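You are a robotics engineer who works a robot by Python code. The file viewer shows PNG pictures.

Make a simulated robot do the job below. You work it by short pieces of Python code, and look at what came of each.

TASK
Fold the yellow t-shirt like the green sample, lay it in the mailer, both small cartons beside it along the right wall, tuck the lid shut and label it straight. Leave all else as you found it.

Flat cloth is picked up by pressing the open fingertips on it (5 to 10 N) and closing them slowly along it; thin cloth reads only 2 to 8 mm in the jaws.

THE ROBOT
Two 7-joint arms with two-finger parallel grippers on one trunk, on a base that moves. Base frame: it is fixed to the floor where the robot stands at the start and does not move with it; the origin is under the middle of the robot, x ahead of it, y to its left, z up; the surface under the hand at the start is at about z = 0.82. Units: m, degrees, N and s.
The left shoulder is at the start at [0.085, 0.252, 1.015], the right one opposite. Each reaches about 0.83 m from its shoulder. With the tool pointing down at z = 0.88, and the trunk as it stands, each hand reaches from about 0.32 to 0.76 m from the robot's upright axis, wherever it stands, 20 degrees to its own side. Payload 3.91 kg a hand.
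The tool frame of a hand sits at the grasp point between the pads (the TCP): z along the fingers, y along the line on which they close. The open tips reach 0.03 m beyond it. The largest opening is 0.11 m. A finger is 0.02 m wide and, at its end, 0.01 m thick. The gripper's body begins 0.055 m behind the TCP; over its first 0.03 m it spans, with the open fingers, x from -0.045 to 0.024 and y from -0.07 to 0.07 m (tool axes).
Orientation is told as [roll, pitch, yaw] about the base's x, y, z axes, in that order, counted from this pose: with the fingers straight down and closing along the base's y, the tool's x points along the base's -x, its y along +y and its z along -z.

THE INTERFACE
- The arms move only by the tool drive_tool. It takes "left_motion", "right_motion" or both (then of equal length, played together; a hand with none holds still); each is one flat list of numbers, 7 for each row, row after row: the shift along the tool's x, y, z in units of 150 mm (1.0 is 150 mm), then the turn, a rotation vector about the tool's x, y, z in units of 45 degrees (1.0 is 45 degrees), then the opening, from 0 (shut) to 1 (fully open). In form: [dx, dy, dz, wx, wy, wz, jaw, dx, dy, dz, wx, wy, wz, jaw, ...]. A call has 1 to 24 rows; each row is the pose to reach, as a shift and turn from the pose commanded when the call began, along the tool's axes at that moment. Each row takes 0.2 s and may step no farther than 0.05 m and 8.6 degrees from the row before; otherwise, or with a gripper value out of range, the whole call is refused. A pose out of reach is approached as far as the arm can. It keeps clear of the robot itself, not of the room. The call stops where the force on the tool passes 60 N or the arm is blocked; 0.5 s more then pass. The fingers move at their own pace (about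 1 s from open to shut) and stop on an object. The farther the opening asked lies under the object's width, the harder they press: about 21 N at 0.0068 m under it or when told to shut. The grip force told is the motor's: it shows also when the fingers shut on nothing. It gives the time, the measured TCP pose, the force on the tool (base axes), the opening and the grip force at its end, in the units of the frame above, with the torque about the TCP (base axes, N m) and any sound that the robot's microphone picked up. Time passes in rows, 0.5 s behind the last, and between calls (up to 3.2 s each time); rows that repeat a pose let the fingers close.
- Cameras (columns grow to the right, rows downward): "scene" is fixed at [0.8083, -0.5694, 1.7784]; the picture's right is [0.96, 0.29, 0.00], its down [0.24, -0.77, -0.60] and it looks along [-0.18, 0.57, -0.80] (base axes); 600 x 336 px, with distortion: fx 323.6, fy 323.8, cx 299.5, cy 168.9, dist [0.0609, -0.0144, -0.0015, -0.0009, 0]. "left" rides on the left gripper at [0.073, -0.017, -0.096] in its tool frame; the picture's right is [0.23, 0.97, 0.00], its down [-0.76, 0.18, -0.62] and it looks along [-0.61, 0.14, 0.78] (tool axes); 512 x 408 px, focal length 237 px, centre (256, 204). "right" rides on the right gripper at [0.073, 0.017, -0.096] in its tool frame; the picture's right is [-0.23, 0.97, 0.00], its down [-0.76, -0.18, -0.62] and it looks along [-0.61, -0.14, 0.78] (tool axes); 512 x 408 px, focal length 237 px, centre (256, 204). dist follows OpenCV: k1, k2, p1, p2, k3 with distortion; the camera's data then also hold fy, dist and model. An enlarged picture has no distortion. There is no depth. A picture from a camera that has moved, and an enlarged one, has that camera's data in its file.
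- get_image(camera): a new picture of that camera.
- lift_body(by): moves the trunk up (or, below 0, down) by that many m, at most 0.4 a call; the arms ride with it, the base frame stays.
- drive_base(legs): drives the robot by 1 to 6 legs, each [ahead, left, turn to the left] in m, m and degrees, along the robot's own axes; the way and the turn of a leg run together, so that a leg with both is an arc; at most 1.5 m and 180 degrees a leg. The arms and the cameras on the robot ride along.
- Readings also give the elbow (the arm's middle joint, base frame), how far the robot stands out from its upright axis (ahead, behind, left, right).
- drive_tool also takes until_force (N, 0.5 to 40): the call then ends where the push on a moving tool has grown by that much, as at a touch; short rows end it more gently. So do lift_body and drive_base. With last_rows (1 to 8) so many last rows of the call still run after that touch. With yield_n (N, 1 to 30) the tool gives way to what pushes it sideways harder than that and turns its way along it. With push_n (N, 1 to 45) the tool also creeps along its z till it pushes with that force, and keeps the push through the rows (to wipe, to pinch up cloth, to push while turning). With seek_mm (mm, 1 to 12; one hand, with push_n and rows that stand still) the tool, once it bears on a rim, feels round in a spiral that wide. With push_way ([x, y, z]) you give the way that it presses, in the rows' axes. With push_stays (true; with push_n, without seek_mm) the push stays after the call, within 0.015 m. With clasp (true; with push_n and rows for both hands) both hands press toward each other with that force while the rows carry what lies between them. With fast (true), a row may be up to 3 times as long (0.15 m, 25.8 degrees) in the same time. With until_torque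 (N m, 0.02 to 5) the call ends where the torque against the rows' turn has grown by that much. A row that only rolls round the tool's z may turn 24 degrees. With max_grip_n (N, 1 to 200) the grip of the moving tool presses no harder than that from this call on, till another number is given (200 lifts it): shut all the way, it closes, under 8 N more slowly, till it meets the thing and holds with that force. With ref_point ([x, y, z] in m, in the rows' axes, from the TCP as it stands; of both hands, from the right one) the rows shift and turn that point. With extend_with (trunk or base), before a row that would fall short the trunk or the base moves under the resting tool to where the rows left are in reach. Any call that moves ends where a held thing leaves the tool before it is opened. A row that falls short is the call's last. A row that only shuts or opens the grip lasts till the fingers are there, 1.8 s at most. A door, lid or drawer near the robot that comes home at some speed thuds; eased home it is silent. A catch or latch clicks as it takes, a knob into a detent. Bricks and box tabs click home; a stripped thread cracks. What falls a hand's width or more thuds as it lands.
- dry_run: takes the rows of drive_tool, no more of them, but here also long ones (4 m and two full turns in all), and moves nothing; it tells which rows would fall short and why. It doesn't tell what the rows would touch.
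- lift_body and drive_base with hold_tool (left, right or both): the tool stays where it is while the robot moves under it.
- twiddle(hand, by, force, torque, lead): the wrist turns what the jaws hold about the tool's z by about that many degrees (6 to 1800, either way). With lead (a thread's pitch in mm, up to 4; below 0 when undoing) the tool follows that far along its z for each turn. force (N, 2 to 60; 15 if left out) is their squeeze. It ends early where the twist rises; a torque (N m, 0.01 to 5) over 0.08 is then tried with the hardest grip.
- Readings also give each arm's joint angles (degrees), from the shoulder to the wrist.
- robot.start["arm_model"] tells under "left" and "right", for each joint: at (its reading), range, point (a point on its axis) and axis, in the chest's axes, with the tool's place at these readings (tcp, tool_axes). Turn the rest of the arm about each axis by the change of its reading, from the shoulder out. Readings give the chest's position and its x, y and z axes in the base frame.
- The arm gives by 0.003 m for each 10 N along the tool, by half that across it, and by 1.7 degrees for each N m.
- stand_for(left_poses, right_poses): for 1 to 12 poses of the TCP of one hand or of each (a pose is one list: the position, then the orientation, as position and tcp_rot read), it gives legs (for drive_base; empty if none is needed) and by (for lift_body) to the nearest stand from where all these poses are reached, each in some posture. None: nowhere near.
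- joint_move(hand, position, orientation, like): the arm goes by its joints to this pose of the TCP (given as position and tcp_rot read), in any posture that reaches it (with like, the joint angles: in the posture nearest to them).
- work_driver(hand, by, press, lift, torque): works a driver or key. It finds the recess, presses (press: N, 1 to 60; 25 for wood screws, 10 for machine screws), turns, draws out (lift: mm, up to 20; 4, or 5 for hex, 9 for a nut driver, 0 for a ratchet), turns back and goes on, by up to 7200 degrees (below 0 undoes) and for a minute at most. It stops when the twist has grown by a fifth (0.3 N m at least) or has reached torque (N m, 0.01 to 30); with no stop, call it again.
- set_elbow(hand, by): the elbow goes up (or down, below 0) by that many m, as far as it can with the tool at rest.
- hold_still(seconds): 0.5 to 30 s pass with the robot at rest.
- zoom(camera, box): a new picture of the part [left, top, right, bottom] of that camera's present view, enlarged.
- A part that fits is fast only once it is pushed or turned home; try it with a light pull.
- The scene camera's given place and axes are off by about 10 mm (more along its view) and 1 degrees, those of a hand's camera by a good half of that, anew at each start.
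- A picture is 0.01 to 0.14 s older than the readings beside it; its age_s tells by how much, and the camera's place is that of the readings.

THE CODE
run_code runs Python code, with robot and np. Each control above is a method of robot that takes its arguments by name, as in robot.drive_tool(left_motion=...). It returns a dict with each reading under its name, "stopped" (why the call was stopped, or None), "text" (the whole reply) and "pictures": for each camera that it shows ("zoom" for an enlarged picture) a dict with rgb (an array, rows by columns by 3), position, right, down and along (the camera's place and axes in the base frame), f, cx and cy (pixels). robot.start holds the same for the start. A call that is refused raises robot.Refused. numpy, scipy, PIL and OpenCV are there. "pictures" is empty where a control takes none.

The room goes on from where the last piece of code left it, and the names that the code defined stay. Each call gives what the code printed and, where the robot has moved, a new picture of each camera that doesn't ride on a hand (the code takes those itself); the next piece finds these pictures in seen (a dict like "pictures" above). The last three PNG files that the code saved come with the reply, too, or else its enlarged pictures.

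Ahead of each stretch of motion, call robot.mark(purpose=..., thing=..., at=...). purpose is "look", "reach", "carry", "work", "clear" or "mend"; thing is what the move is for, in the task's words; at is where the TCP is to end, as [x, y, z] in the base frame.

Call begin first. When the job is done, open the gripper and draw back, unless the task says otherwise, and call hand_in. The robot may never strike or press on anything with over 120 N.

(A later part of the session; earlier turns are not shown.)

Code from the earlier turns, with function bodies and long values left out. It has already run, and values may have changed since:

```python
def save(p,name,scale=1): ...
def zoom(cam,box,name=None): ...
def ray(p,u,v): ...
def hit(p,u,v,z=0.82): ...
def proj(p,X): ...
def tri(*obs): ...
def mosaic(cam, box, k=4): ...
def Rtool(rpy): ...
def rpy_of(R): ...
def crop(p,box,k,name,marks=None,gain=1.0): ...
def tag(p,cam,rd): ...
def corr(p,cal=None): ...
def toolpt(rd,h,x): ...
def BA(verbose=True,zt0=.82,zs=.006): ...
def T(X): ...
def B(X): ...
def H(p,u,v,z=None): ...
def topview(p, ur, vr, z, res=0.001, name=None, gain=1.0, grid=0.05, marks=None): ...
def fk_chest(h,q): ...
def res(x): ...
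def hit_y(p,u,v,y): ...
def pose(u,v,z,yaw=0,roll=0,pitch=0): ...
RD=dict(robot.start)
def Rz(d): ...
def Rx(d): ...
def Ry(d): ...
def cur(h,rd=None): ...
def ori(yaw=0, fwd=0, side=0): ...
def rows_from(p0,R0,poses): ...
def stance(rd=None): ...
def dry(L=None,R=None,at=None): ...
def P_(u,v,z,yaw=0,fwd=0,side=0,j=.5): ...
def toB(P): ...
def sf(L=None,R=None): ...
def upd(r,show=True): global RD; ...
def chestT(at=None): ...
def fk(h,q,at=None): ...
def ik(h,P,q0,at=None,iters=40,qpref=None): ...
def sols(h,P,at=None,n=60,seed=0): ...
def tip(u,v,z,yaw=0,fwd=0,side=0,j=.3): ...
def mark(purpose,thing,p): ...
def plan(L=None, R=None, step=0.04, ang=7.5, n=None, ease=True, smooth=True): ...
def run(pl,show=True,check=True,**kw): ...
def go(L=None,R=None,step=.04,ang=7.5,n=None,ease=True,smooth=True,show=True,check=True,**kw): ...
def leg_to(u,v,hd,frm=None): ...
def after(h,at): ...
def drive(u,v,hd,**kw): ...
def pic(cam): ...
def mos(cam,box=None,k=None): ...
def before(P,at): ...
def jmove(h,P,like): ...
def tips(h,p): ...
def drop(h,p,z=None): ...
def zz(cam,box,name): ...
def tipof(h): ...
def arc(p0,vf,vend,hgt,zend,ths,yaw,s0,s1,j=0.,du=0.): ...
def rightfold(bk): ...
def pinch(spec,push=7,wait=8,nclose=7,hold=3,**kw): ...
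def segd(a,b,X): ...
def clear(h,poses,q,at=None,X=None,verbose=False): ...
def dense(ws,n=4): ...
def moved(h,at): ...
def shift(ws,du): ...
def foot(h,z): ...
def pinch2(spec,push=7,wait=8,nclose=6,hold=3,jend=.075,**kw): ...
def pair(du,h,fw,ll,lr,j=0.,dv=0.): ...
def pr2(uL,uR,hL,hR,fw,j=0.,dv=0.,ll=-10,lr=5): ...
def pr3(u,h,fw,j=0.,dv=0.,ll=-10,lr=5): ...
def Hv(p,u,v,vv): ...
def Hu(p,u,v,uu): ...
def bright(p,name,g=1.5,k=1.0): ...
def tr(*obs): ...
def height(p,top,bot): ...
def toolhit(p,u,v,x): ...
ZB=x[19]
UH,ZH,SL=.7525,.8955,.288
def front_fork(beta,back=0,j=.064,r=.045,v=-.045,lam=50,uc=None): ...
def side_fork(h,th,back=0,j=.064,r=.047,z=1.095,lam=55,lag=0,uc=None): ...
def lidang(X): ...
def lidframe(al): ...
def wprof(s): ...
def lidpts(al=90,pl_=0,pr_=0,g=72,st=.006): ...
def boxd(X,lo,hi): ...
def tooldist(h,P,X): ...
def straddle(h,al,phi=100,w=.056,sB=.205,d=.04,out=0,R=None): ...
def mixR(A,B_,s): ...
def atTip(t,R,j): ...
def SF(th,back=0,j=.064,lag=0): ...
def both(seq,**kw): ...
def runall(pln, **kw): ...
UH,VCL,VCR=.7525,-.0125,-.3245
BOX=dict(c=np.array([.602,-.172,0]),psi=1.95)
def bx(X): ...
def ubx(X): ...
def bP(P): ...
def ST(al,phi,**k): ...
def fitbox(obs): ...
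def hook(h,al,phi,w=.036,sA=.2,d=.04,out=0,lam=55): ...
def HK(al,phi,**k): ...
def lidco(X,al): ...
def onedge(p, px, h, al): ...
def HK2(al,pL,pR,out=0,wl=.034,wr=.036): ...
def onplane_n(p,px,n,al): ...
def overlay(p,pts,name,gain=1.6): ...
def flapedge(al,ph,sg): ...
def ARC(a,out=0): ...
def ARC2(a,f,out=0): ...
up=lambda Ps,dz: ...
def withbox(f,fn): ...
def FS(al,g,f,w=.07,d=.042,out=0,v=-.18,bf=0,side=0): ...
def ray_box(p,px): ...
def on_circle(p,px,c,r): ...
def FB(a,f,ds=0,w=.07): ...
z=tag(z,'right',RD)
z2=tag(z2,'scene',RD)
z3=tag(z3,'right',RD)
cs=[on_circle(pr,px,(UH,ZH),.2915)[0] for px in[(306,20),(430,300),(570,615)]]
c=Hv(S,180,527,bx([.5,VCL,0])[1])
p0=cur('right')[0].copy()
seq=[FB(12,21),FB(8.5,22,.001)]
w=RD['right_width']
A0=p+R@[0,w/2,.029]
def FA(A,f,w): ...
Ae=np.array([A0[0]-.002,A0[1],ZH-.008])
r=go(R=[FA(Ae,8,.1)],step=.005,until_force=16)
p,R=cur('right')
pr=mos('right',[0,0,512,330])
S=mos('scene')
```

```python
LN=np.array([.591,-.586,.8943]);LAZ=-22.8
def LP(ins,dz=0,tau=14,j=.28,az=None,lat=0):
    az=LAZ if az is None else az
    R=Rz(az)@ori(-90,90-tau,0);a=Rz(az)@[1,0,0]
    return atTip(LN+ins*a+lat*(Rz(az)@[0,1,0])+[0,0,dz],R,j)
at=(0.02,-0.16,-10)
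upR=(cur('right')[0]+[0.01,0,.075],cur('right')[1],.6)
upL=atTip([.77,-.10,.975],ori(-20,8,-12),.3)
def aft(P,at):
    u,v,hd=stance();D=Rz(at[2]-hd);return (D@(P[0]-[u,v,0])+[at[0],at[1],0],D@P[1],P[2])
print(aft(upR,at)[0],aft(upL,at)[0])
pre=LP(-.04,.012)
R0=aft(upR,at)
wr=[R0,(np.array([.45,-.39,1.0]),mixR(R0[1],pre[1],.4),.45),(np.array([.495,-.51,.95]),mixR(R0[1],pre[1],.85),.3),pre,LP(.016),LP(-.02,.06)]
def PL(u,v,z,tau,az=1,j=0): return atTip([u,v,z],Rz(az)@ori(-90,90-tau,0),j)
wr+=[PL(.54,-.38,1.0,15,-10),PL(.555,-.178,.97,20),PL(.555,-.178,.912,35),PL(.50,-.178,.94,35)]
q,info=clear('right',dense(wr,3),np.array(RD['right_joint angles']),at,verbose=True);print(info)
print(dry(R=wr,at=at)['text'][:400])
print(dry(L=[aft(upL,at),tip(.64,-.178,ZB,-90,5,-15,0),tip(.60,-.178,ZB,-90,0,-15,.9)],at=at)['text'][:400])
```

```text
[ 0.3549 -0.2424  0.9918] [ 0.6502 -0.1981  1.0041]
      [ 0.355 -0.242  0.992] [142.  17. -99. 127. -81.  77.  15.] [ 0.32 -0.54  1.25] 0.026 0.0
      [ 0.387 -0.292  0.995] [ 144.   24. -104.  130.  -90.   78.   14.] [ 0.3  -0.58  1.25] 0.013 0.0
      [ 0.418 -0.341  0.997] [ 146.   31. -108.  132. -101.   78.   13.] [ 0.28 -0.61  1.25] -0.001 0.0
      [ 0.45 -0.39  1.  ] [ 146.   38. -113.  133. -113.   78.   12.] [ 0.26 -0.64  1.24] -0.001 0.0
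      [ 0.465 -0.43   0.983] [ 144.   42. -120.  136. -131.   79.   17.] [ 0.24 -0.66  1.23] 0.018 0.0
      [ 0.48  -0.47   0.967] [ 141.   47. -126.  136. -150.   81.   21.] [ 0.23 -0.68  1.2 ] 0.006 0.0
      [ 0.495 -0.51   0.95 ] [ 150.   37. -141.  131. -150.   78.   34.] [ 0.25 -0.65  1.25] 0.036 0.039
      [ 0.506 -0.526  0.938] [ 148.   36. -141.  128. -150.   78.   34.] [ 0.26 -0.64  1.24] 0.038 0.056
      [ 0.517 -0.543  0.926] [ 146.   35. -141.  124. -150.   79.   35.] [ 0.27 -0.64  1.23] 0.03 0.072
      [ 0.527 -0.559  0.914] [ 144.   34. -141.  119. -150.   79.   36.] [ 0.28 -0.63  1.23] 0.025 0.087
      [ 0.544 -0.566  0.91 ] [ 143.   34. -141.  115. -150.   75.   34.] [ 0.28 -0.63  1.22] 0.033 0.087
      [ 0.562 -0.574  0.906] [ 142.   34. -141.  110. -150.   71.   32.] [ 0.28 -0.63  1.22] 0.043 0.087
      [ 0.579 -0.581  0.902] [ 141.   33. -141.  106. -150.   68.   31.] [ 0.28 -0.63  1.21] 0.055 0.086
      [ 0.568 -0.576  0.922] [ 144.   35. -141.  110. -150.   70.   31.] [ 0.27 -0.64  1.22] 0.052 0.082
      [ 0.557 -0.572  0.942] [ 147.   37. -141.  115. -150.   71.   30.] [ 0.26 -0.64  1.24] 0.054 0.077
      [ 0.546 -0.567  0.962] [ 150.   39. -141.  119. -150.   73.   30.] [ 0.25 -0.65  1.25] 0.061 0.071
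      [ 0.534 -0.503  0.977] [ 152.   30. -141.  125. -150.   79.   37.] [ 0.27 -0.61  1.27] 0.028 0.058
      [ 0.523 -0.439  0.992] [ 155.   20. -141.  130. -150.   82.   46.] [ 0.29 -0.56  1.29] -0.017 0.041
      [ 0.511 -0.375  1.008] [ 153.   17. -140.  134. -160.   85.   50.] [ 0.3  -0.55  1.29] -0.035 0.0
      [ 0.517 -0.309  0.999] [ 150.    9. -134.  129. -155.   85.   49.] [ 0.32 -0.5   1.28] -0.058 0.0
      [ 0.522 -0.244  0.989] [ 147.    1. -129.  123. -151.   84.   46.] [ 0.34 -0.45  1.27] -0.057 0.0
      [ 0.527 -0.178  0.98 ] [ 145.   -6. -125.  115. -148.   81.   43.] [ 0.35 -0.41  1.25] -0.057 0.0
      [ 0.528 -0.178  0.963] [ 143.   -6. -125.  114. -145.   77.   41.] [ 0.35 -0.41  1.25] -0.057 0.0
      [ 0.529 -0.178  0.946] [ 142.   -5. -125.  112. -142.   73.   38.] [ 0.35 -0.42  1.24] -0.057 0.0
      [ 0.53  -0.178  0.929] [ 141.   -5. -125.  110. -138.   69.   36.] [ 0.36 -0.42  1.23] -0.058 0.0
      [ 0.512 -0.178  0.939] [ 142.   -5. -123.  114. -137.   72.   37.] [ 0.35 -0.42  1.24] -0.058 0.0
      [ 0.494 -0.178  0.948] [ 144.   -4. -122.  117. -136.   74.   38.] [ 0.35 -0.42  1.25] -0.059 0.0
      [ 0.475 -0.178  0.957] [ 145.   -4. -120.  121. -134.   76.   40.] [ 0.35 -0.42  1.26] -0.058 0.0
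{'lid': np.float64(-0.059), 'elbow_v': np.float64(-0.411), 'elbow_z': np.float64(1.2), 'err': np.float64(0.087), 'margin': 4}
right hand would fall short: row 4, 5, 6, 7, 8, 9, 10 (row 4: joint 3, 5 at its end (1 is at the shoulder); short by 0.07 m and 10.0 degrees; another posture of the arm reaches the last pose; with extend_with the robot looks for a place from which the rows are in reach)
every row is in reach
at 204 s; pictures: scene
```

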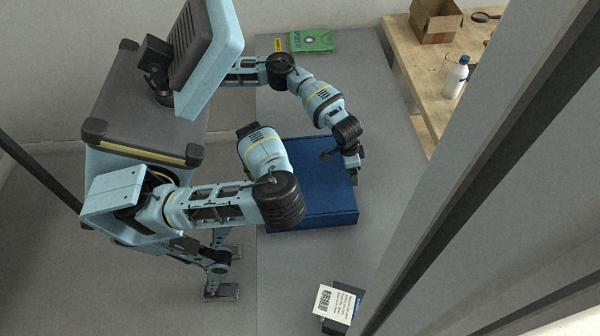

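```python
for at in[(0.02,-0.16,-10),(0.02,-0.2,-20),(-0.02,-0.2,-5),(0.0,-0.25,-15)]:
    print('AT',at)
    for nm,P in[('grasp',LP(.016)),('place',PL(.555,-.178,.912,35))]:
        ss=sorted(sols('right',P,at,n=40),key=lambda s:-s[2])
        for q,e,m in ss[:3]+ss[-1:]: print('  ',nm,q.round(),e.round(2),round(m))
```

```text
AT (0.02, -0.16, -10)
   grasp [ 42.  15.  -7. 110. -15. -51. 119.] [ 0.13 -0.52  0.82] 34
   grasp [ 50.  37. -30. 110. -16. -58. 149.] [ 0.13 -0.63  0.88] 23
   grasp [ 123.   49. -128.  110.   -6.  -70. -149.] [ 0.23 -0.69  1.12] 19
   grasp [ 66.  50. -55. 110. -14. -63. 170.] [ 0.15 -0.68  0.95] 2
   place [ 123.    4. -109.  110. -147.   82.   18.] [ 0.37 -0.47  1.14] 17
   place [ 54. -12. -47. 110. -22. -91. 121.] [ 0.21 -0.35  0.84] 11
   place [ 88.   6. -77. 110.   8. -96. 163.] [ 0.33 -0.48  0.96] 9
   place [ 45. -21. -40. 110. -30. -85. 110.] [ 0.17 -0.3   0.84] 2
AT (0.02, -0.2, -20)
   grasp [ 53.  13. -29. 102. -21. -54. 132.] [ 0.13 -0.57  0.84] 36
   grasp [ 63.  25. -46. 102. -19. -60. 150.] [ 0.14 -0.64  0.88] 22
   grasp [ 116.   32. -118.  102.   -3.  -70. -155.] [ 0.22 -0.7   1.1 ] 17
   grasp [ 101.   36.  -98.  102.   -8.  -69. -170.] [ 0.19 -0.71  1.03] 2
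   place [ 91. -10. -83.  95.  11. -89. 163.] [ 0.3  -0.47  0.98] 9
   place [ 126.  -14. -110.   95.   38.  -74. -163.] [ 0.33 -0.46  1.15] 9
   place [ 130.  -16. -114.   95. -139.   71.   21.] [ 0.33 -0.45  1.18] 7
   place [ 60. -21. -59.  95. 162.  87. -51.] [ 0.21 -0.38  0.87] 2
AT (-0.02, -0.2, -5)
   grasp [ 43.   6.  -2. 108. -20. -51. 114.] [ 0.13 -0.5   0.81] 29
   grasp [ 50.  34. -28. 108. -19. -61. 149.] [ 0.14 -0.64  0.87] 23
   grasp [ 121.   48. -126.  108.   -3.  -74. -150.] [ 0.24 -0.71  1.12] 21
   grasp [ 59.  44. -43. 108. 163.  65. -17.] [ 0.15 -0.68  0.91] 1
   place [ 60. -12. -47. 101. -20. -90. 128.] [ 0.22 -0.38  0.86] 11
   place [ 88.   4. -74. 101.   7. -94. 161.] [ 0.31 -0.47  0.96] 11
   place [ 122.    3. -109.  101.   35.  -80. -164.] [ 0.36 -0.47  1.14] 8
   place [ 52. -21. -38. 101. 150.  84. -64.] [ 0.18 -0.33  0.85] 2
AT (0.0, -0.25, -15)
   grasp [ 50.   8. -26. 103. -28. -57. 131.] [ 0.13 -0.58  0.82] 31
   grasp [ 61.  23. -46. 103. -23. -66. 152.] [ 0.15 -0.66  0.87] 20
   grasp [ 113.   32. -115.  103.   -1.  -77. -156.] [ 0.24 -0.73  1.09] 16
   grasp [ 77.  32. -68. 103. -17. -72. 170.] [ 0.18 -0.72  0.94] 2
   place [ 108.  -14.  -96.   87. -155.   84.    1.] [ 0.33 -0.49  1.06] 9
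   place [ 108.  -14.  -95.   87. -155.   84.    0.] [ 0.33 -0.49  1.06] 9
   place [ 90. -14. -80.  87.   7. -90. 162.] [ 0.3  -0.47  0.98] 9
   place [ 70. -21. -63.  87. -14. -88. 140.] [ 0.24 -0.42  0.91] 2
at 204 s; pictures: none, as the robot has not moved
```

```python
def LP(ins,dz=0,tau=14,j=.28,az=None,lat=0):
    az=LAZ if az is None else az
    R=Rz(az)@ori(90,90-tau,0);a=Rz(az)@[1,0,0]
    return atTip(LN+ins*a+lat*(Rz(az)@[0,1,0])+[0,0,dz],R,j)
def PL(u,v,z,tau,az=1,j=0): return atTip([u,v,z],Rz(az)@ori(90,90-tau,0),j)
at=(0.02,-0.16,-10)
upR=(cur('right')[0]+[0.02,0,.085],cur('right')[1],.28)
q0,_,_=ik('right',upR,RD['right_joint angles'])
pre=LP(-.05,.055)
q1,e,pts=ik('right',pre,[123,49,-118,110,-6,-70,30],at);print(q0.round(),q1.round(),e,pts[3].round(3))
for s in np.linspace(0,1,9):
    p,R,pts,_=fk('right',q0+(q1-q0)*s,at);print(round(s,2),'tip',(p+.03*R[:,2]).round(3),'z',R[:,2].round(2),'cam',(p+R@[.085,.017,-.1]).round(3),'elb',pts[3].round(2))
wr=[pre,LP(-.03,.008),LP(.016),LP(-.02,.06),PL(.54,-.38,1.0,15,-10),PL(.555,-.178,.97,20),PL(.555,-.178,.912,35),PL(.50,-.178,.94,35)]
q,info=clear('right',dense(wr,2),q1,at,verbose=True);print(info)
```

```text
[143.  18. -99. 125. -80.  78.  13.] [ 125.   58. -123.  128.   -3.  -80.   22.] 1.2624239969173398e-06 [ 0.19  -0.716  1.131]
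0.0 tip [ 0.369 -0.245  0.972] z [ 0.15 -0.02 -0.99] cam [ 0.378 -0.161  1.104] elb [ 0.32 -0.54  1.25]
0.12 tip [ 0.342 -0.202  0.963] z [-0.05  0.31 -0.95] cam [ 0.391 -0.17   1.108] elb [ 0.31 -0.57  1.24]
0.25 tip [ 0.341 -0.164  0.982] z [-0.12  0.63 -0.77] cam [ 0.417 -0.193  1.115] elb [ 0.31 -0.6   1.22]
0.38 tip [ 0.374 -0.145  1.016] z [-0.01  0.86 -0.51] cam [ 0.452 -0.235  1.117] elb [ 0.29 -0.62  1.2 ]
0.5 tip [ 0.435 -0.161  1.046] z [ 0.25  0.93 -0.27] cam [ 0.484 -0.297  1.105] elb [ 0.28 -0.64  1.19]
0.62 tip [ 0.507 -0.219  1.056] z [ 0.58  0.81 -0.11] cam [ 0.502 -0.374  1.079] elb [ 0.26 -0.67  1.17]
0.75 tip [ 0.564 -0.317  1.039] z [ 0.86  0.5  -0.07] cam [ 0.494 -0.457  1.04 ] elb [ 0.24 -0.68  1.16]
0.88 tip [ 0.581 -0.441  0.999] z [ 0.99  0.07 -0.13] cam [ 0.456 -0.535  0.999] elb [ 0.22 -0.7   1.14]
1.0 tip [ 0.545 -0.567  0.949] z [ 0.89 -0.38 -0.24] cam [ 0.392 -0.595  0.964] elb [ 0.19 -0.72  1.13]
      [ 0.518 -0.555  0.957] [ 125.   58. -123.  128.   -3.  -80.   22.] [ 0.19 -0.72  1.13] 0.081 0.0
      [ 0.527 -0.559  0.933] [ 122.   56. -124.  124.   -6.  -78.   24.] [ 0.2  -0.71  1.12] 0.081 0.0
      [ 0.537 -0.563  0.91 ] [ 120.   54. -124.  120.   -8.  -77.   27.] [ 0.21 -0.71  1.11] 0.085 0.0
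      [ 0.558 -0.572  0.906] [ 119.   53. -124.  115.   -7.  -73.   27.] [ 0.22 -0.7   1.11] 0.088 0.0
      [ 0.579 -0.581  0.902] [ 119.   51. -123.  110.   -7.  -70.   28.] [ 0.22 -0.7   1.11] 0.091 0.0
      [ 0.562 -0.574  0.932] [ 123.   54. -123.  116.   -4.  -72.   25.] [ 0.21 -0.71  1.12] 0.088 0.0
      [ 0.546 -0.567  0.962] [ 127.   56. -122.  122.   -1.  -75.   21.] [ 0.2  -0.71  1.14] 0.084 0.0
      [ 0.529 -0.471  0.985] [ 127.   47. -119.  130.    4.  -85.   20.] [ 0.24 -0.68  1.15] 0.031 0.0
      [ 0.511 -0.375  1.008] [ 128.   35. -114.  134.   10.  -93.   20.] [ 0.29 -0.63  1.16] -0.035 0.0
      [ 0.519 -0.277  0.994] [ 124.   19. -110.  126.   15.  -95.   20.] [ 0.34 -0.56  1.15] -0.057 0.0
      [ 0.527 -0.178  0.98 ] [ 122.    5. -107.  115.   18.  -93.   18.] [ 0.37 -0.48  1.13] -0.057 0.0
      [ 0.529 -0.178  0.955] [ 120.    5. -106.  113.   24.  -89.   16.] [ 0.37 -0.48  1.12] -0.058 0.0
      [ 0.53  -0.178  0.929] [ 118.    6. -105.  110.   30.  -85.   13.] [ 0.37 -0.48  1.11] -0.058 0.0
      [ 0.503 -0.178  0.943] [ 119.    6. -103.  115.   31.  -90.   15.] [ 0.37 -0.48  1.12] -0.057 0.0
      [ 0.475 -0.178  0.957] [ 120.    6. -102.  121.   33.  -95.   17.] [ 0.37 -0.48  1.13] -0.058 0.0
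{'lid': np.float64(-0.058), 'elbow_v': np.float64(-0.477), 'elbow_z': np.float64(1.109), 'err': np.float64(0.0), 'margin': 10}
at 204 s; pictures: none, as the robot has not moved
```

```python
waitL=tip(.615,-.035,.985,-90,0,-22,0.)
wl0=before(waitL,at);print(wl0[0])
pL,RL=cur('left')
wl=[(pL+[.004,0.005,.055],mixR(RL,wl0[1],.05),.7),(np.array([.745,-.06,1.005]),mixR(RL,wl0[1],.5),.3),wl0]
pR,RR=cur('right')
wr=[(pR+[0,0,.04],RR,.8),(pR+[.012,0,.075],RR,.4),upR]
pln=plan(wl,wr);print(dry(L=pln['left'],R=pln['right'])['text'][:200],clear('left',pln['left'],np.array(RD['left_joint angles'])))
mark('clear','mailer lid',upR[0])
r=run(pln,show=False);print(r['stopped'])
mark('reach','label',pre[0])
r=drive(*at)
if not r['stopped']:
    q1,e,pts=ik('right',pre,q1);print(q1.round(),e)
    r=jmove('right',pre,q1)
pl=mos('left');pr=mos('right',[0,0,512,330]);save(pl,'b.png');save(pr,'c.png')
S=mos('scene');save(S,'a.png')
```

```text
[0.7032 0.0726 1.0128]
every row is in reach (array([121.7209,  49.7104, -83.7861,  91.1834, 106.0737, -81.5144, -38.006 ]), {'lid': np.float64(0.033), 'elbow_v': np.float64(0.327), 'elbow_z': np.float64(1.136), 'err': np.float64(0.0), 'margin': 27})
None
t 208.7 stopped: None
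left T [ 0.6148 -0.0235  1.0127] z [ 0.   -0.37 -0.93] y [1. 0. 0.] F [ 0.3  0.1 -0.7] w 0.0 g 15.1 q [119.4, 49.7, -81.4, 91.4, 104.5, -82.3, -37.6] elb [0.403 0.268 1.136]
right T [ 0.3656 -0.2438  1.0003] z [ 0.13 -0.02 -0.99] y [ 0.98 -0.14  0.14] F [ 0.3 -0.   0.1] w 0.0316 g 0.1 q [141.1, 17.7, -98.7, 124.0, -79.9, 78.3, 12.0] elb [ 0.324 -0.543  1.25 ]
stance [  0.019  -0.155 -10.392] chest [ 0.067 -0.166  1.135] pitch 27.8 travel [-0.389, 0.125]
[ 125.   57. -123.  127.   -4.  -80.   22.] 4.464000663524045e-05
t 213.5 stopped: None
left T [ 0.6139 -0.0234  1.0129] z [ 0.   -0.37 -0.93] y [1. 0. 0.] F [-0.3  0.1 -0.7] w 0.0 g 16.0 q [119.3, 49.7, -81.4, 91.4, 104.5, -82.2, -37.6] elb [0.403 0.268 1.136]
right T [ 0.5175 -0.5554  0.9562] z [ 0.9  -0.37 -0.24] y [-0.22  0.1  -0.97] F [0.  0.  0.5] w 0.0316 g 0.0 q [119.7, 58.9, -117.2, 127.3, -4.3, -79.0, 19.0] elb [ 0.183 -0.719  1.118]
stance [  0.019  -0.155 -10.392] chest [ 0.066 -0.166  1.135] pitch 27.8 travel [-0.389, 0.125]
at 213 s; pictures: scene, b.png, c.png, a.png
```

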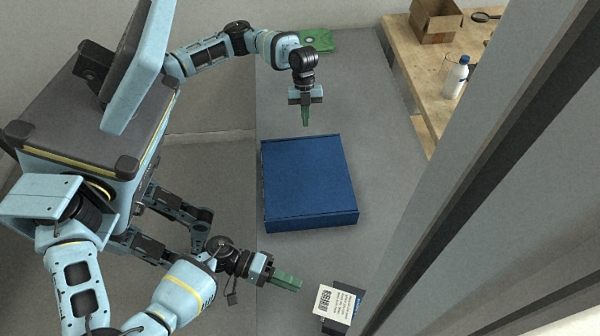

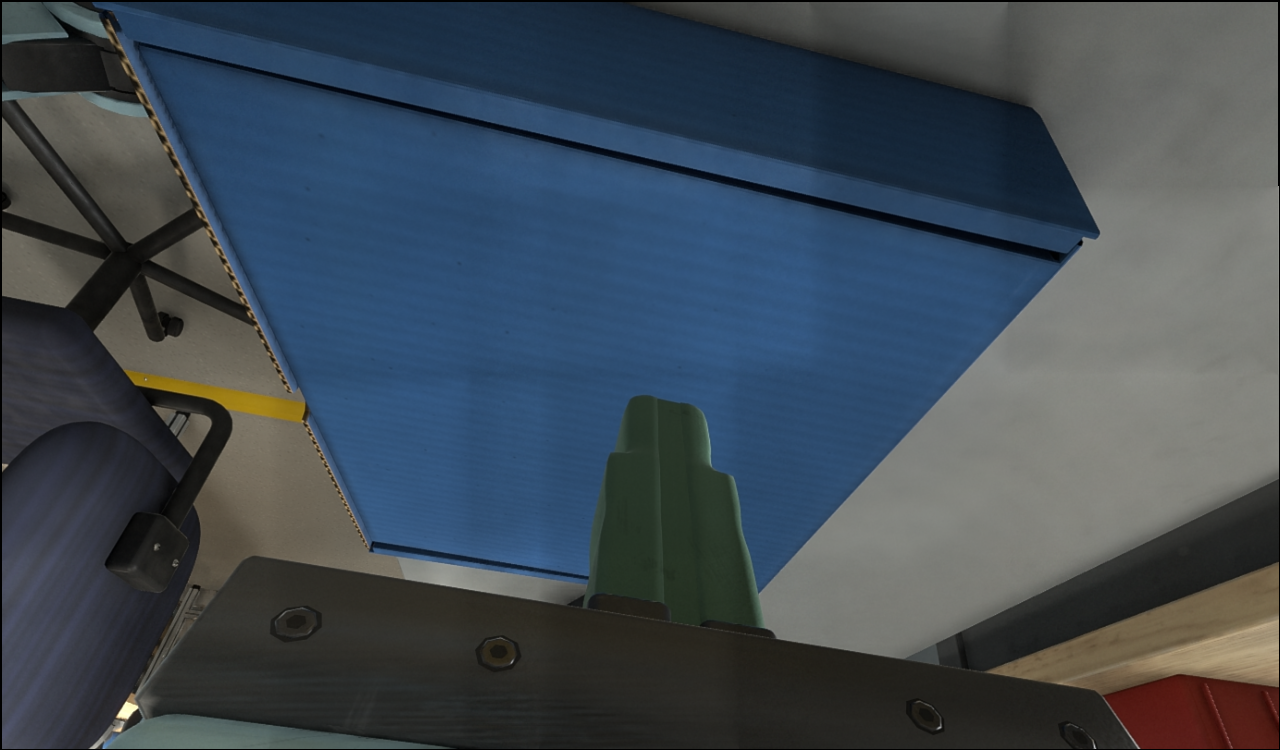

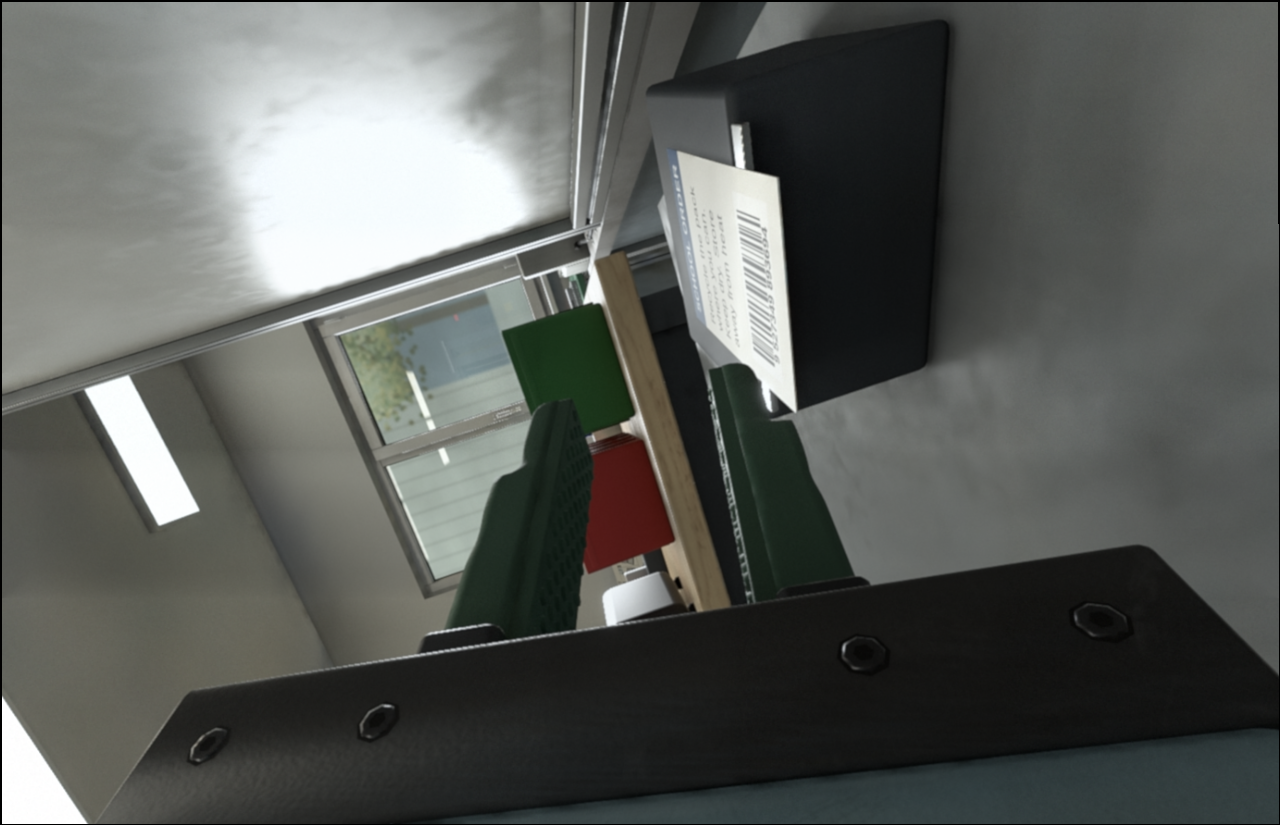

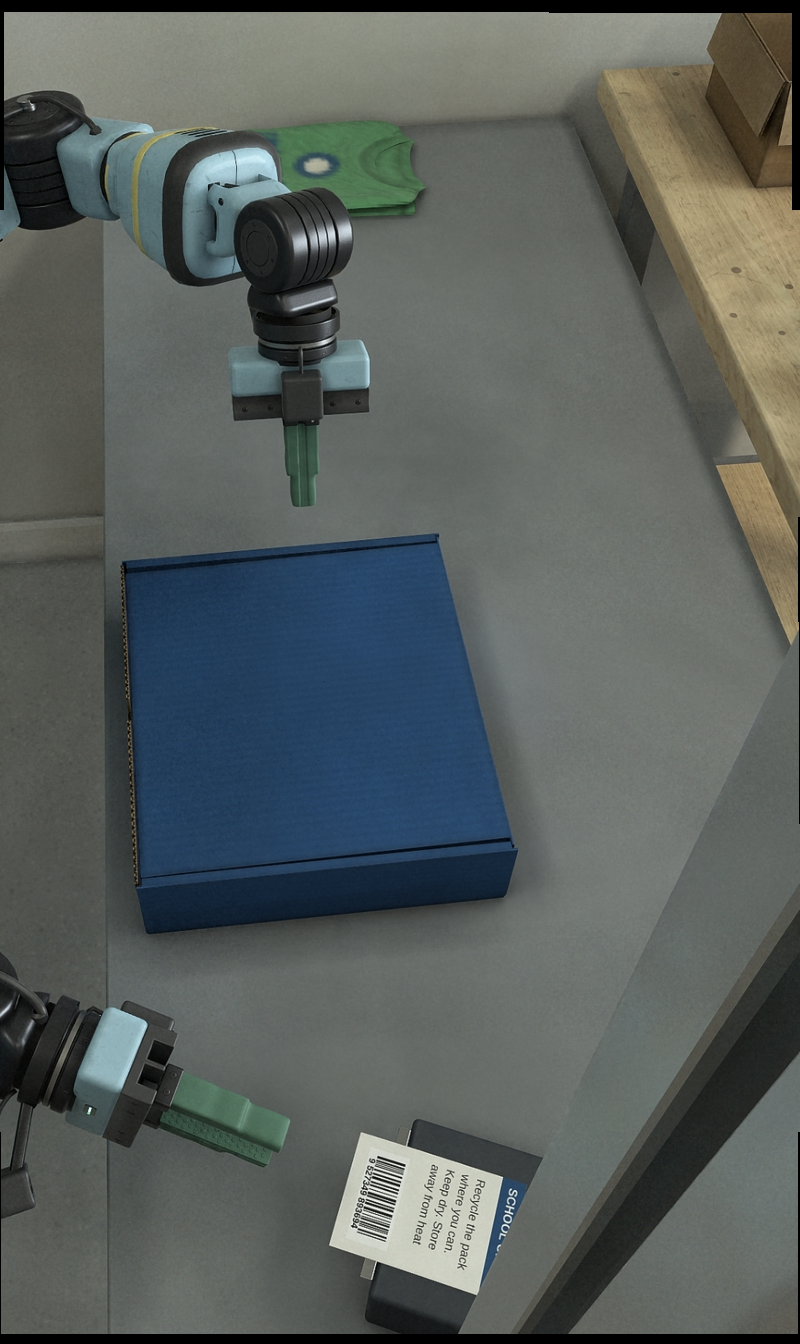

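```python
a1=tr((pr,797,411),(S,360,1133));a2=tr((pr,779,177),(S,329,1246));print(a1,a2)
zl=(a1[0][2]+a2[0][2])/2
print('pr only',H(pr,797,411,zl),H(pr,779,177,zl),'bar',tr((pr,733,125),(S,361,1277)))
print('scene edges',[H(S,x,y,zl).round(4) for x,y in[(360,1133),(329,1246),(502,1175),(478,1294),(535,1185)]])
E=[H(S,x,y,zl) for x,y in[(360,1133),(329,1246),(502,1175),(478,1294)]]
az=lambda a,b:np.degrees(np.arctan2(b[1]-a[1],b[0]-a[0]))
print(az(E[0],E[2]),az(E[1],E[3]),az(E[1],E[0])-90,az(a2[0],a1[0])-90)
cb=[H(S,x,y,ZB) for x,y in[(121,563),(439,534),(518,848),(136,887)]];print(np.round(cb,4))
print('box edges',az(cb[0],cb[1]),az(cb[3],cb[2]),az(cb[3],cb[0])-90,az(cb[2],cb[1])-90)
print('left cam',az(H(pl,140,45,ZB),H(pl,1060,262,ZB)),az(H(pl,368,548,ZB),H(pl,108,20,ZB))-90,az(H(pl,762,590,ZB),H(pl,1080,243,ZB))-90)
print('finger tip by cam',Hu(pr,574,402,tipof('right')[0]),Hu(pr,711,370,tipof('right')[0]),tipof('right'))
```

```text
(array([ 0.6022, -0.5479,  0.8921]), [0.0016, 0.0016]) (array([ 0.574 , -0.6173,  0.8911]), [0.002, 0.002])
pr only [ 0.6046 -0.5459  0.8916] [ 0.5746 -0.6154  0.8916] bar (array([ 0.5924, -0.6379,  0.8932]), [0.0022, 0.0022])
scene edges [array([ 0.6023, -0.5493,  0.8916]), array([ 0.5735, -0.6194,  0.8916]), array([ 0.693 , -0.5853,  0.8916]), array([ 0.6641, -0.6561,  0.8916]), array([ 0.7135, -0.5936,  0.8916])]
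-21.61695603814432 -22.03195883812382 -22.384126299142082 -22.082780194811136
[[ 0.4466 -0.0132  0.8953]
 [ 0.7441 -0.0054  0.8953]
 [ 0.7515 -0.3432  0.8953]
 [ 0.4542 -0.3498  0.8953]]
box edges 1.4921425821229117 1.2773029590341298 1.2936806896346837 1.2666647208476434
left cam 1.5078407900748956 1.6226370931987901 1.9877519845310303
finger tip by cam [ 0.5444 -0.5773  0.9657] [ 0.5444 -0.574   0.9319] [ 0.5444 -0.5666  0.9489]
at 213 s; pictures: none, as the robot has not moved
```

```python
LN=np.array([.5888,-.5822,.8922]);LAZ=-22.0
BOX.update(c=np.mean(cb,0)*[1,1,0],psi=1.4);print(BOX)
G=LP(.016,.0005,13)
mark('reach','label',G[0])
r=go(R=[LP(-.025,.012,13,j=.28),LP(-.004,.003,13,j=.26),(G[0],G[1],.22)],step=.018,show=False)
print(r['stopped'],RD['right_contact_force'])
pr1=mos('right',[0,0,512,330]);save(pr1,'b.png')
if not r['stopped'] and np.linalg.norm(RD['right_contact_force'])<3:
    r=run({'right':[(G[0],G[1],0.)]})
pr=mos('right',[0,0,512,330]);save(pr,'c.png')
S=mos('scene');save(S,'a.png')
```

```text
{'c': array([ 0.5991, -0.1779,  0.    ]), 'psi': 1.4}
None [-0.2, 0.0, 0.1]
t 216.0 stopped: None
left T [ 0.6138 -0.0234  1.013 ] z [ 0.   -0.37 -0.93] y [1. 0. 0.] F [ 0.   0.1 -0.5] w 0.0 g 15.4 q [119.4, 49.7, -81.4, 91.4, 104.5, -82.2, -37.6] elb [0.403 0.268 1.136]
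right T [ 0.5767 -0.5775  0.9019] z [ 0.9  -0.37 -0.21] y [-0.2   0.08 -0.98] F [ 0.  -0.4  3.6] w 0.0003 g 21.3 q [113.0, 52.1, -117.4, 109.5, -10.8, -70.1, 25.6] elb [ 0.216 -0.7    1.093]
stance [  0.019  -0.155 -10.392] chest [ 0.066 -0.166  1.135] pitch 27.8 travel [-0.389, 0.125]
   right joints allow a turn about the tool's z of : [270.0, -210.0]
at 216 s; pictures: scene, b.png, c.png, a.png
```

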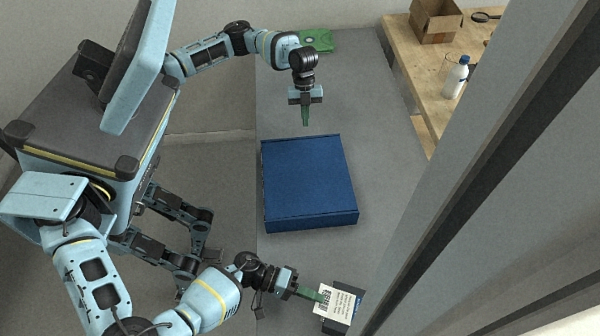

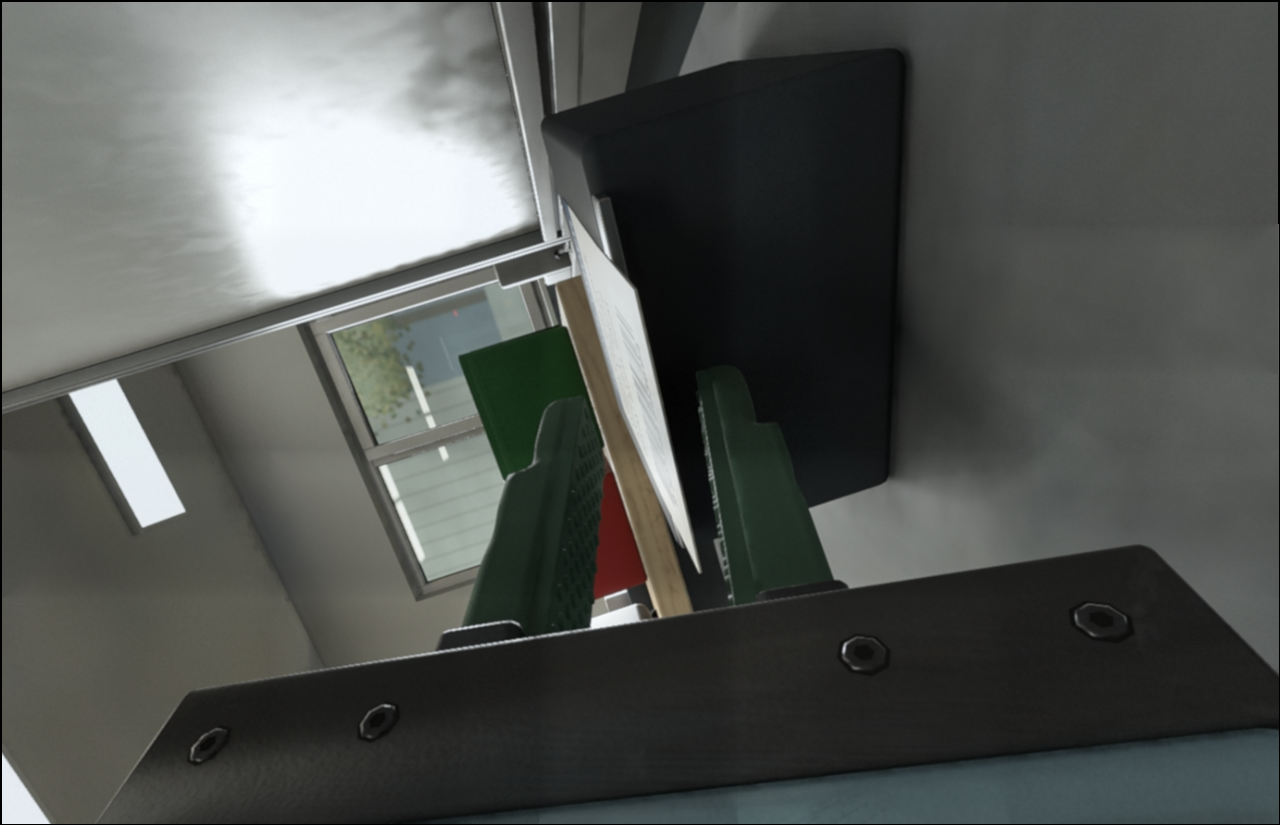

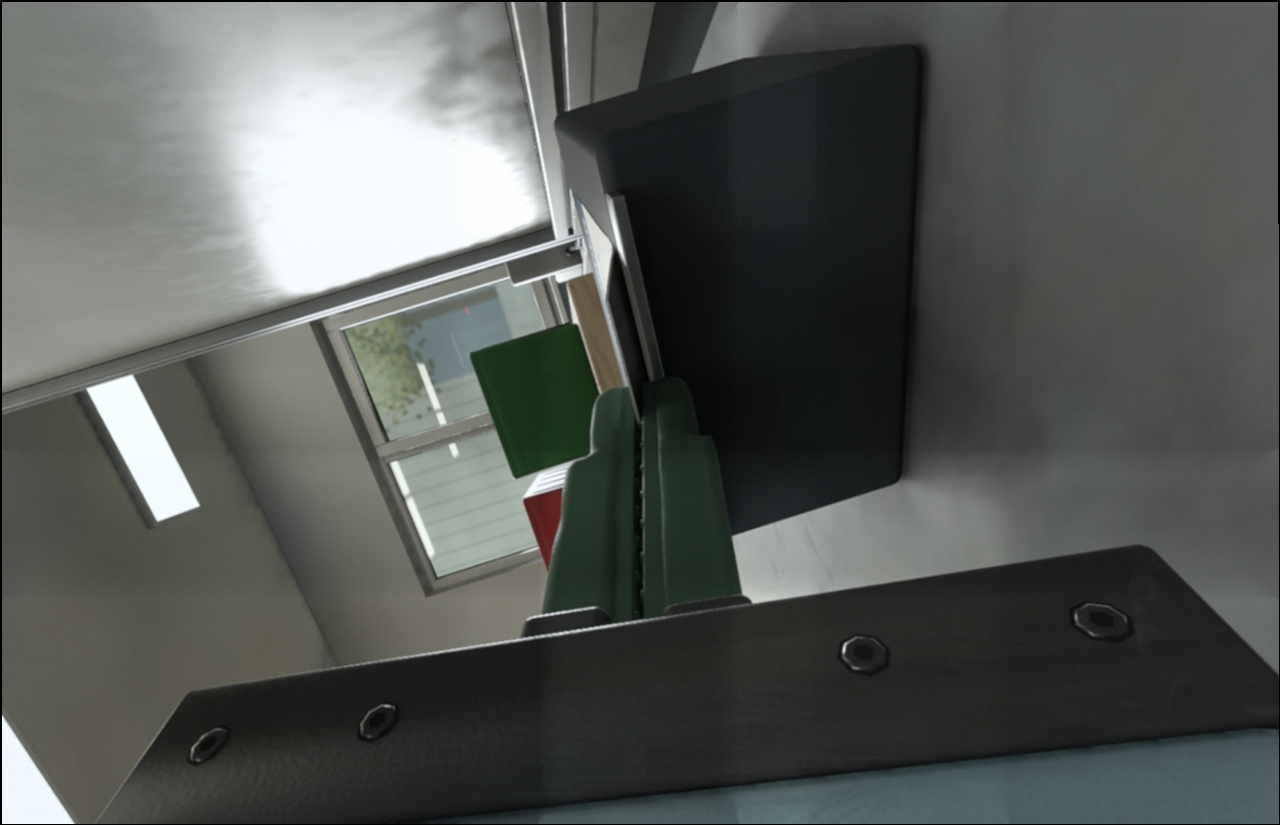

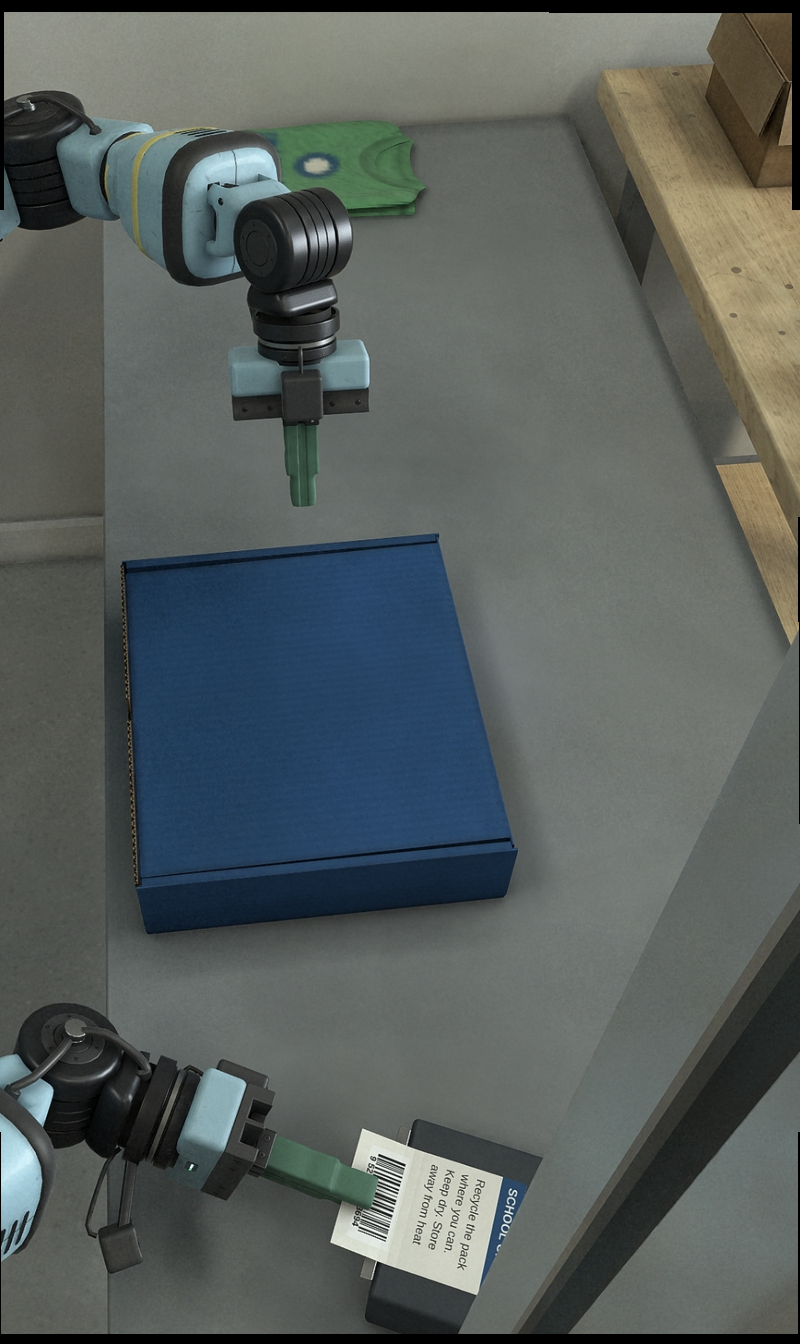

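```python
P1=LP(.016,.012,15,0);P2=LP(.008,.04,15,0);P3=LP(-.01,.075,13,0)
mark('carry','label',P3[0])
r=go(R=[P1,P2,P3],step=.015,until_force=9)
pr=mos('right',[0,0,512,330]);save(pr,'c.png')
S=mos('scene');save(S,'a.png')
```

```text
t 219.5 stopped: None
left T [ 0.614  -0.0234  1.013 ] z [ 0.   -0.37 -0.93] y [1. 0. 0.] F [-0.1 -0.2 -0.8] w 0.0 g 15.5 q [119.5, 49.7, -81.3, 91.4, 104.6, -82.3, -37.5] elb [0.403 0.268 1.136]
right T [ 0.5536 -0.5677  0.9726] z [ 0.9  -0.36 -0.24] y [-0.22  0.09 -0.97] F [ 0.1 -0.3  0. ] w 0.0003 g 21.3 q [122.1, 57.6, -115.6, 121.0, -1.2, -72.6, 17.0] elb [ 0.191 -0.715  1.127]
stance [  0.019  -0.155 -10.392] chest [ 0.066 -0.166  1.134] pitch 27.9 travel [-0.389, 0.125]
   right joints allow a turn about the tool's z of : [270.0, -210.0]
at 220 s; pictures: scene, c.png, a.png
```

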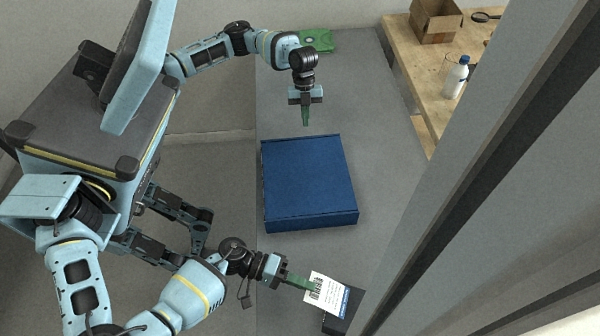

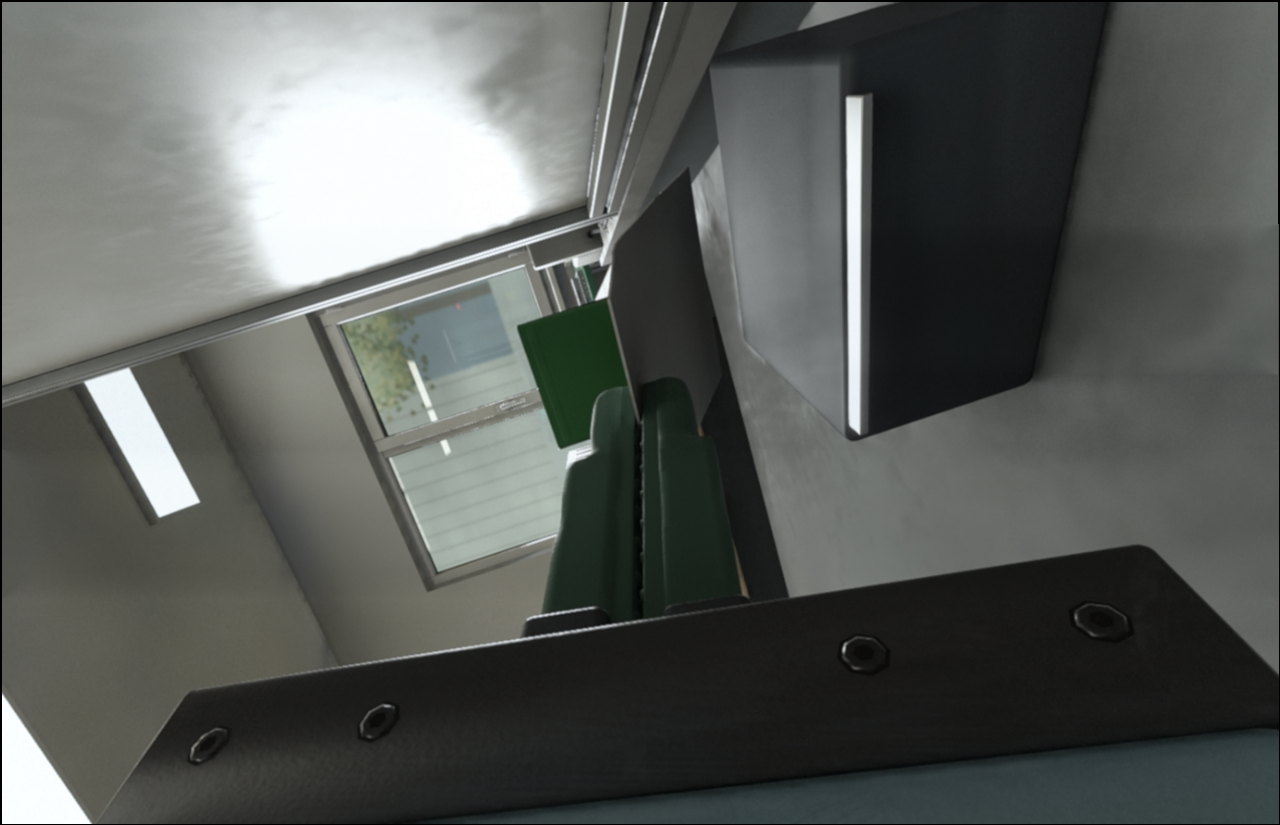

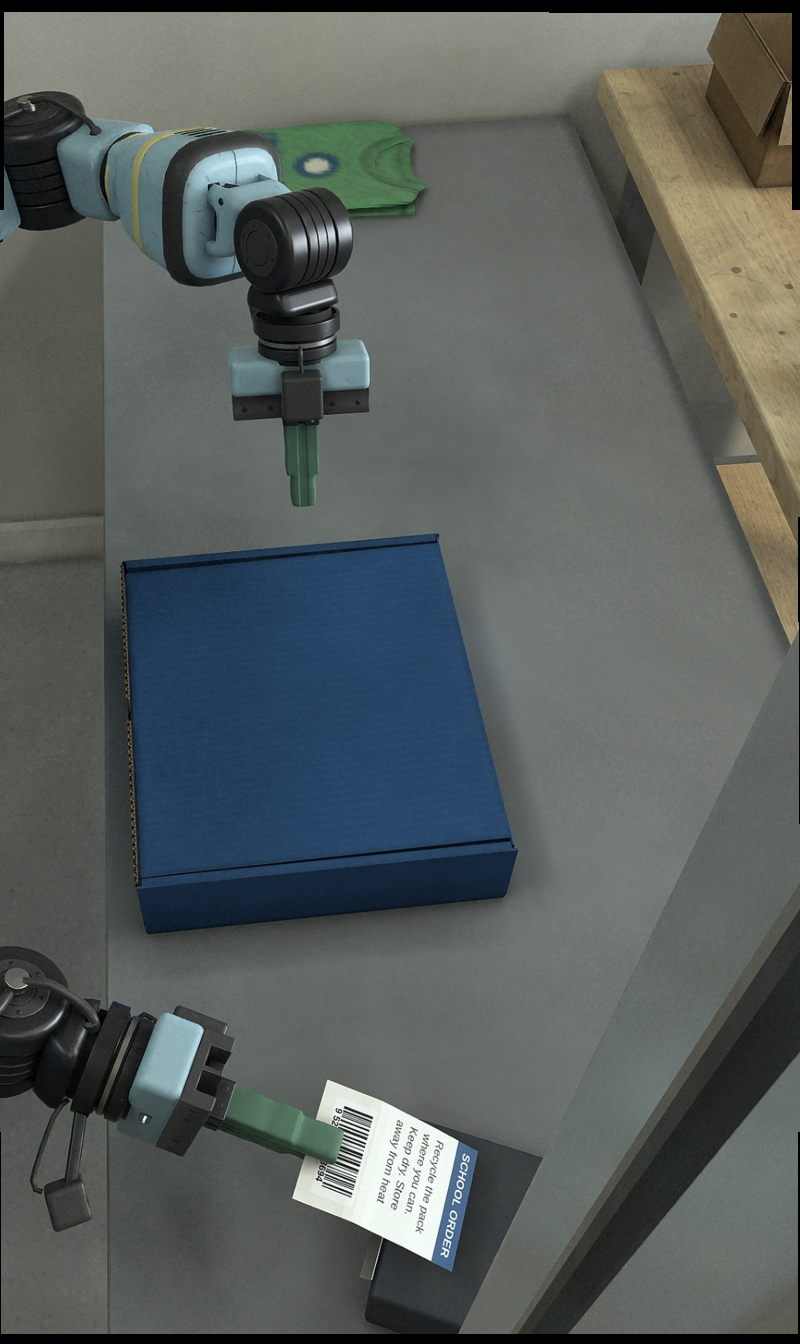

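```python
p,R=cur('right')
pts={'farR':tr((pr,688,168),(S,452,1272)),'farL':tr((pr,721,373),(S,478,1150)),'nearR':tr((pr,608,298),(S,293,1198))}
for k,(X,e) in pts.items(): print(k,X.round(4),e,'tool',((X-p)@R).round(4))
def onToolPlane(pic_,px,y=0):
    o,d=ray(corr(pic_),*px);o=(T(o)-p)@R;d=T(d)@R;return o+d*(y-o[1])/d[1]
nl,nr=onToolPlane(S,(327,1080)),onToolPlane(S,(293,1198));print(nl,nr,'skew near',np.degrees(np.arctan2(nl[2]-nr[2],nr[0]-nl[0])))
print('finger edge by scene',onToolPlane(S,(342,1131),-.009),onToolPlane(S,(336,1158),-.009))
zf=(pts['farR'][0][2]+pts['farL'][0][2])/2
print('far edge az',az(H(S,452,1272,zf),H(S,478,1150,zf))-90,az(pts['farR'][0],pts['farL'][0])-90,'hand az',np.degrees(np.arctan2(R[1,2],R[0,2])),'x axis',R[:,0])
print(tipof('right'))
```

```text
farR [ 0.6467 -0.6459  0.9216] [0.0024, 0.0024] tool [0.0381 0.0223 0.1242]
farL [ 0.675  -0.5758  0.9222] [0.0009, 0.0009] tool [-0.0375  0.0219  0.1243]
nearR [ 0.5515 -0.608   0.9697] [0.0009, 0.0009] tool [ 0.0383 -0.0003  0.0133]
[-0.0363  0.      0.0138] [0.0391 0.     0.0136] skew near 0.15491312958670742
finger edge by scene [-0.0064 -0.009   0.03  ] [ 0.0103 -0.009   0.0308]
far edge az -22.112022725507586 -22.01000027971361 hand az -21.767972171960892 x axis [-0.3712 -0.9285 -0.0017]
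[ 0.5807 -0.5785  0.9655]
at 220 s; pictures: none, as the robot has not moved
```

```python
ZL=.8965;AZ=1.4+.25
LC=np.array([.600,-.178])
def PP(du,h,tau,j=0,dv=0):
    c=LC+Rz(1.4)[:2,:2]@[du,dv];return PL(c[0],c[1],ZL+h,tau,AZ,j)
hover=PP(-.023,.066,20)
w=[PL(.572,-.50,.985,14,-17),PL(.57,-.33,.99,17,-5),hover]
pln=plan(R=w);print(clear('right',pln['right'],np.array(RD['right_joint angles'])))
mark('carry','label',PP(-.036,.016,35)[0])
r=run(pln)
pl=mos('left');pr=mos('right',[0,0,512,330]);save(pl,'b.png');save(pr,'c.png')
S=mos('scene');save(S,'a.png')
```

```text
(array([ 117.6541,    6.1756, -105.1573,  110.6795,   14.56  ,  -88.338 ,   14.4146]), {'lid': np.float64(-0.058), 'elbow_v': np.float64(-0.483), 'elbow_z': np.float64(1.115), 'err': np.float64(0.0), 'margin': 16})
t 222.1 stopped: None
left T [ 0.6139 -0.0233  1.0133] z [ 0.   -0.37 -0.93] y [1. 0. 0.] F [ 0.1 -0.  -0.7] w 0.0 g 15.7 q [119.5, 49.7, -81.3, 91.4, 104.6, -82.4, -37.5] elb [0.403 0.268 1.136]
right T [ 0.5487 -0.1789  0.9712] z [ 0.94  0.02 -0.34] y [-0.34 -0.01 -0.94] F [-0.2 -0.3  0. ] w 0.0003 g 21.1 q [117.8, 5.8, -105.7, 110.5, 14.4, -88.6, 14.9] elb [ 0.367 -0.481  1.116]
stance [  0.019  -0.155 -10.392] chest [ 0.066 -0.166  1.134] pitch 27.9 travel [-0.389, 0.125]
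   right joints allow a turn about the tool's z of : [230.0, -100.0]
at 222 s; pictures: scene, b.png, c.png, a.png
```

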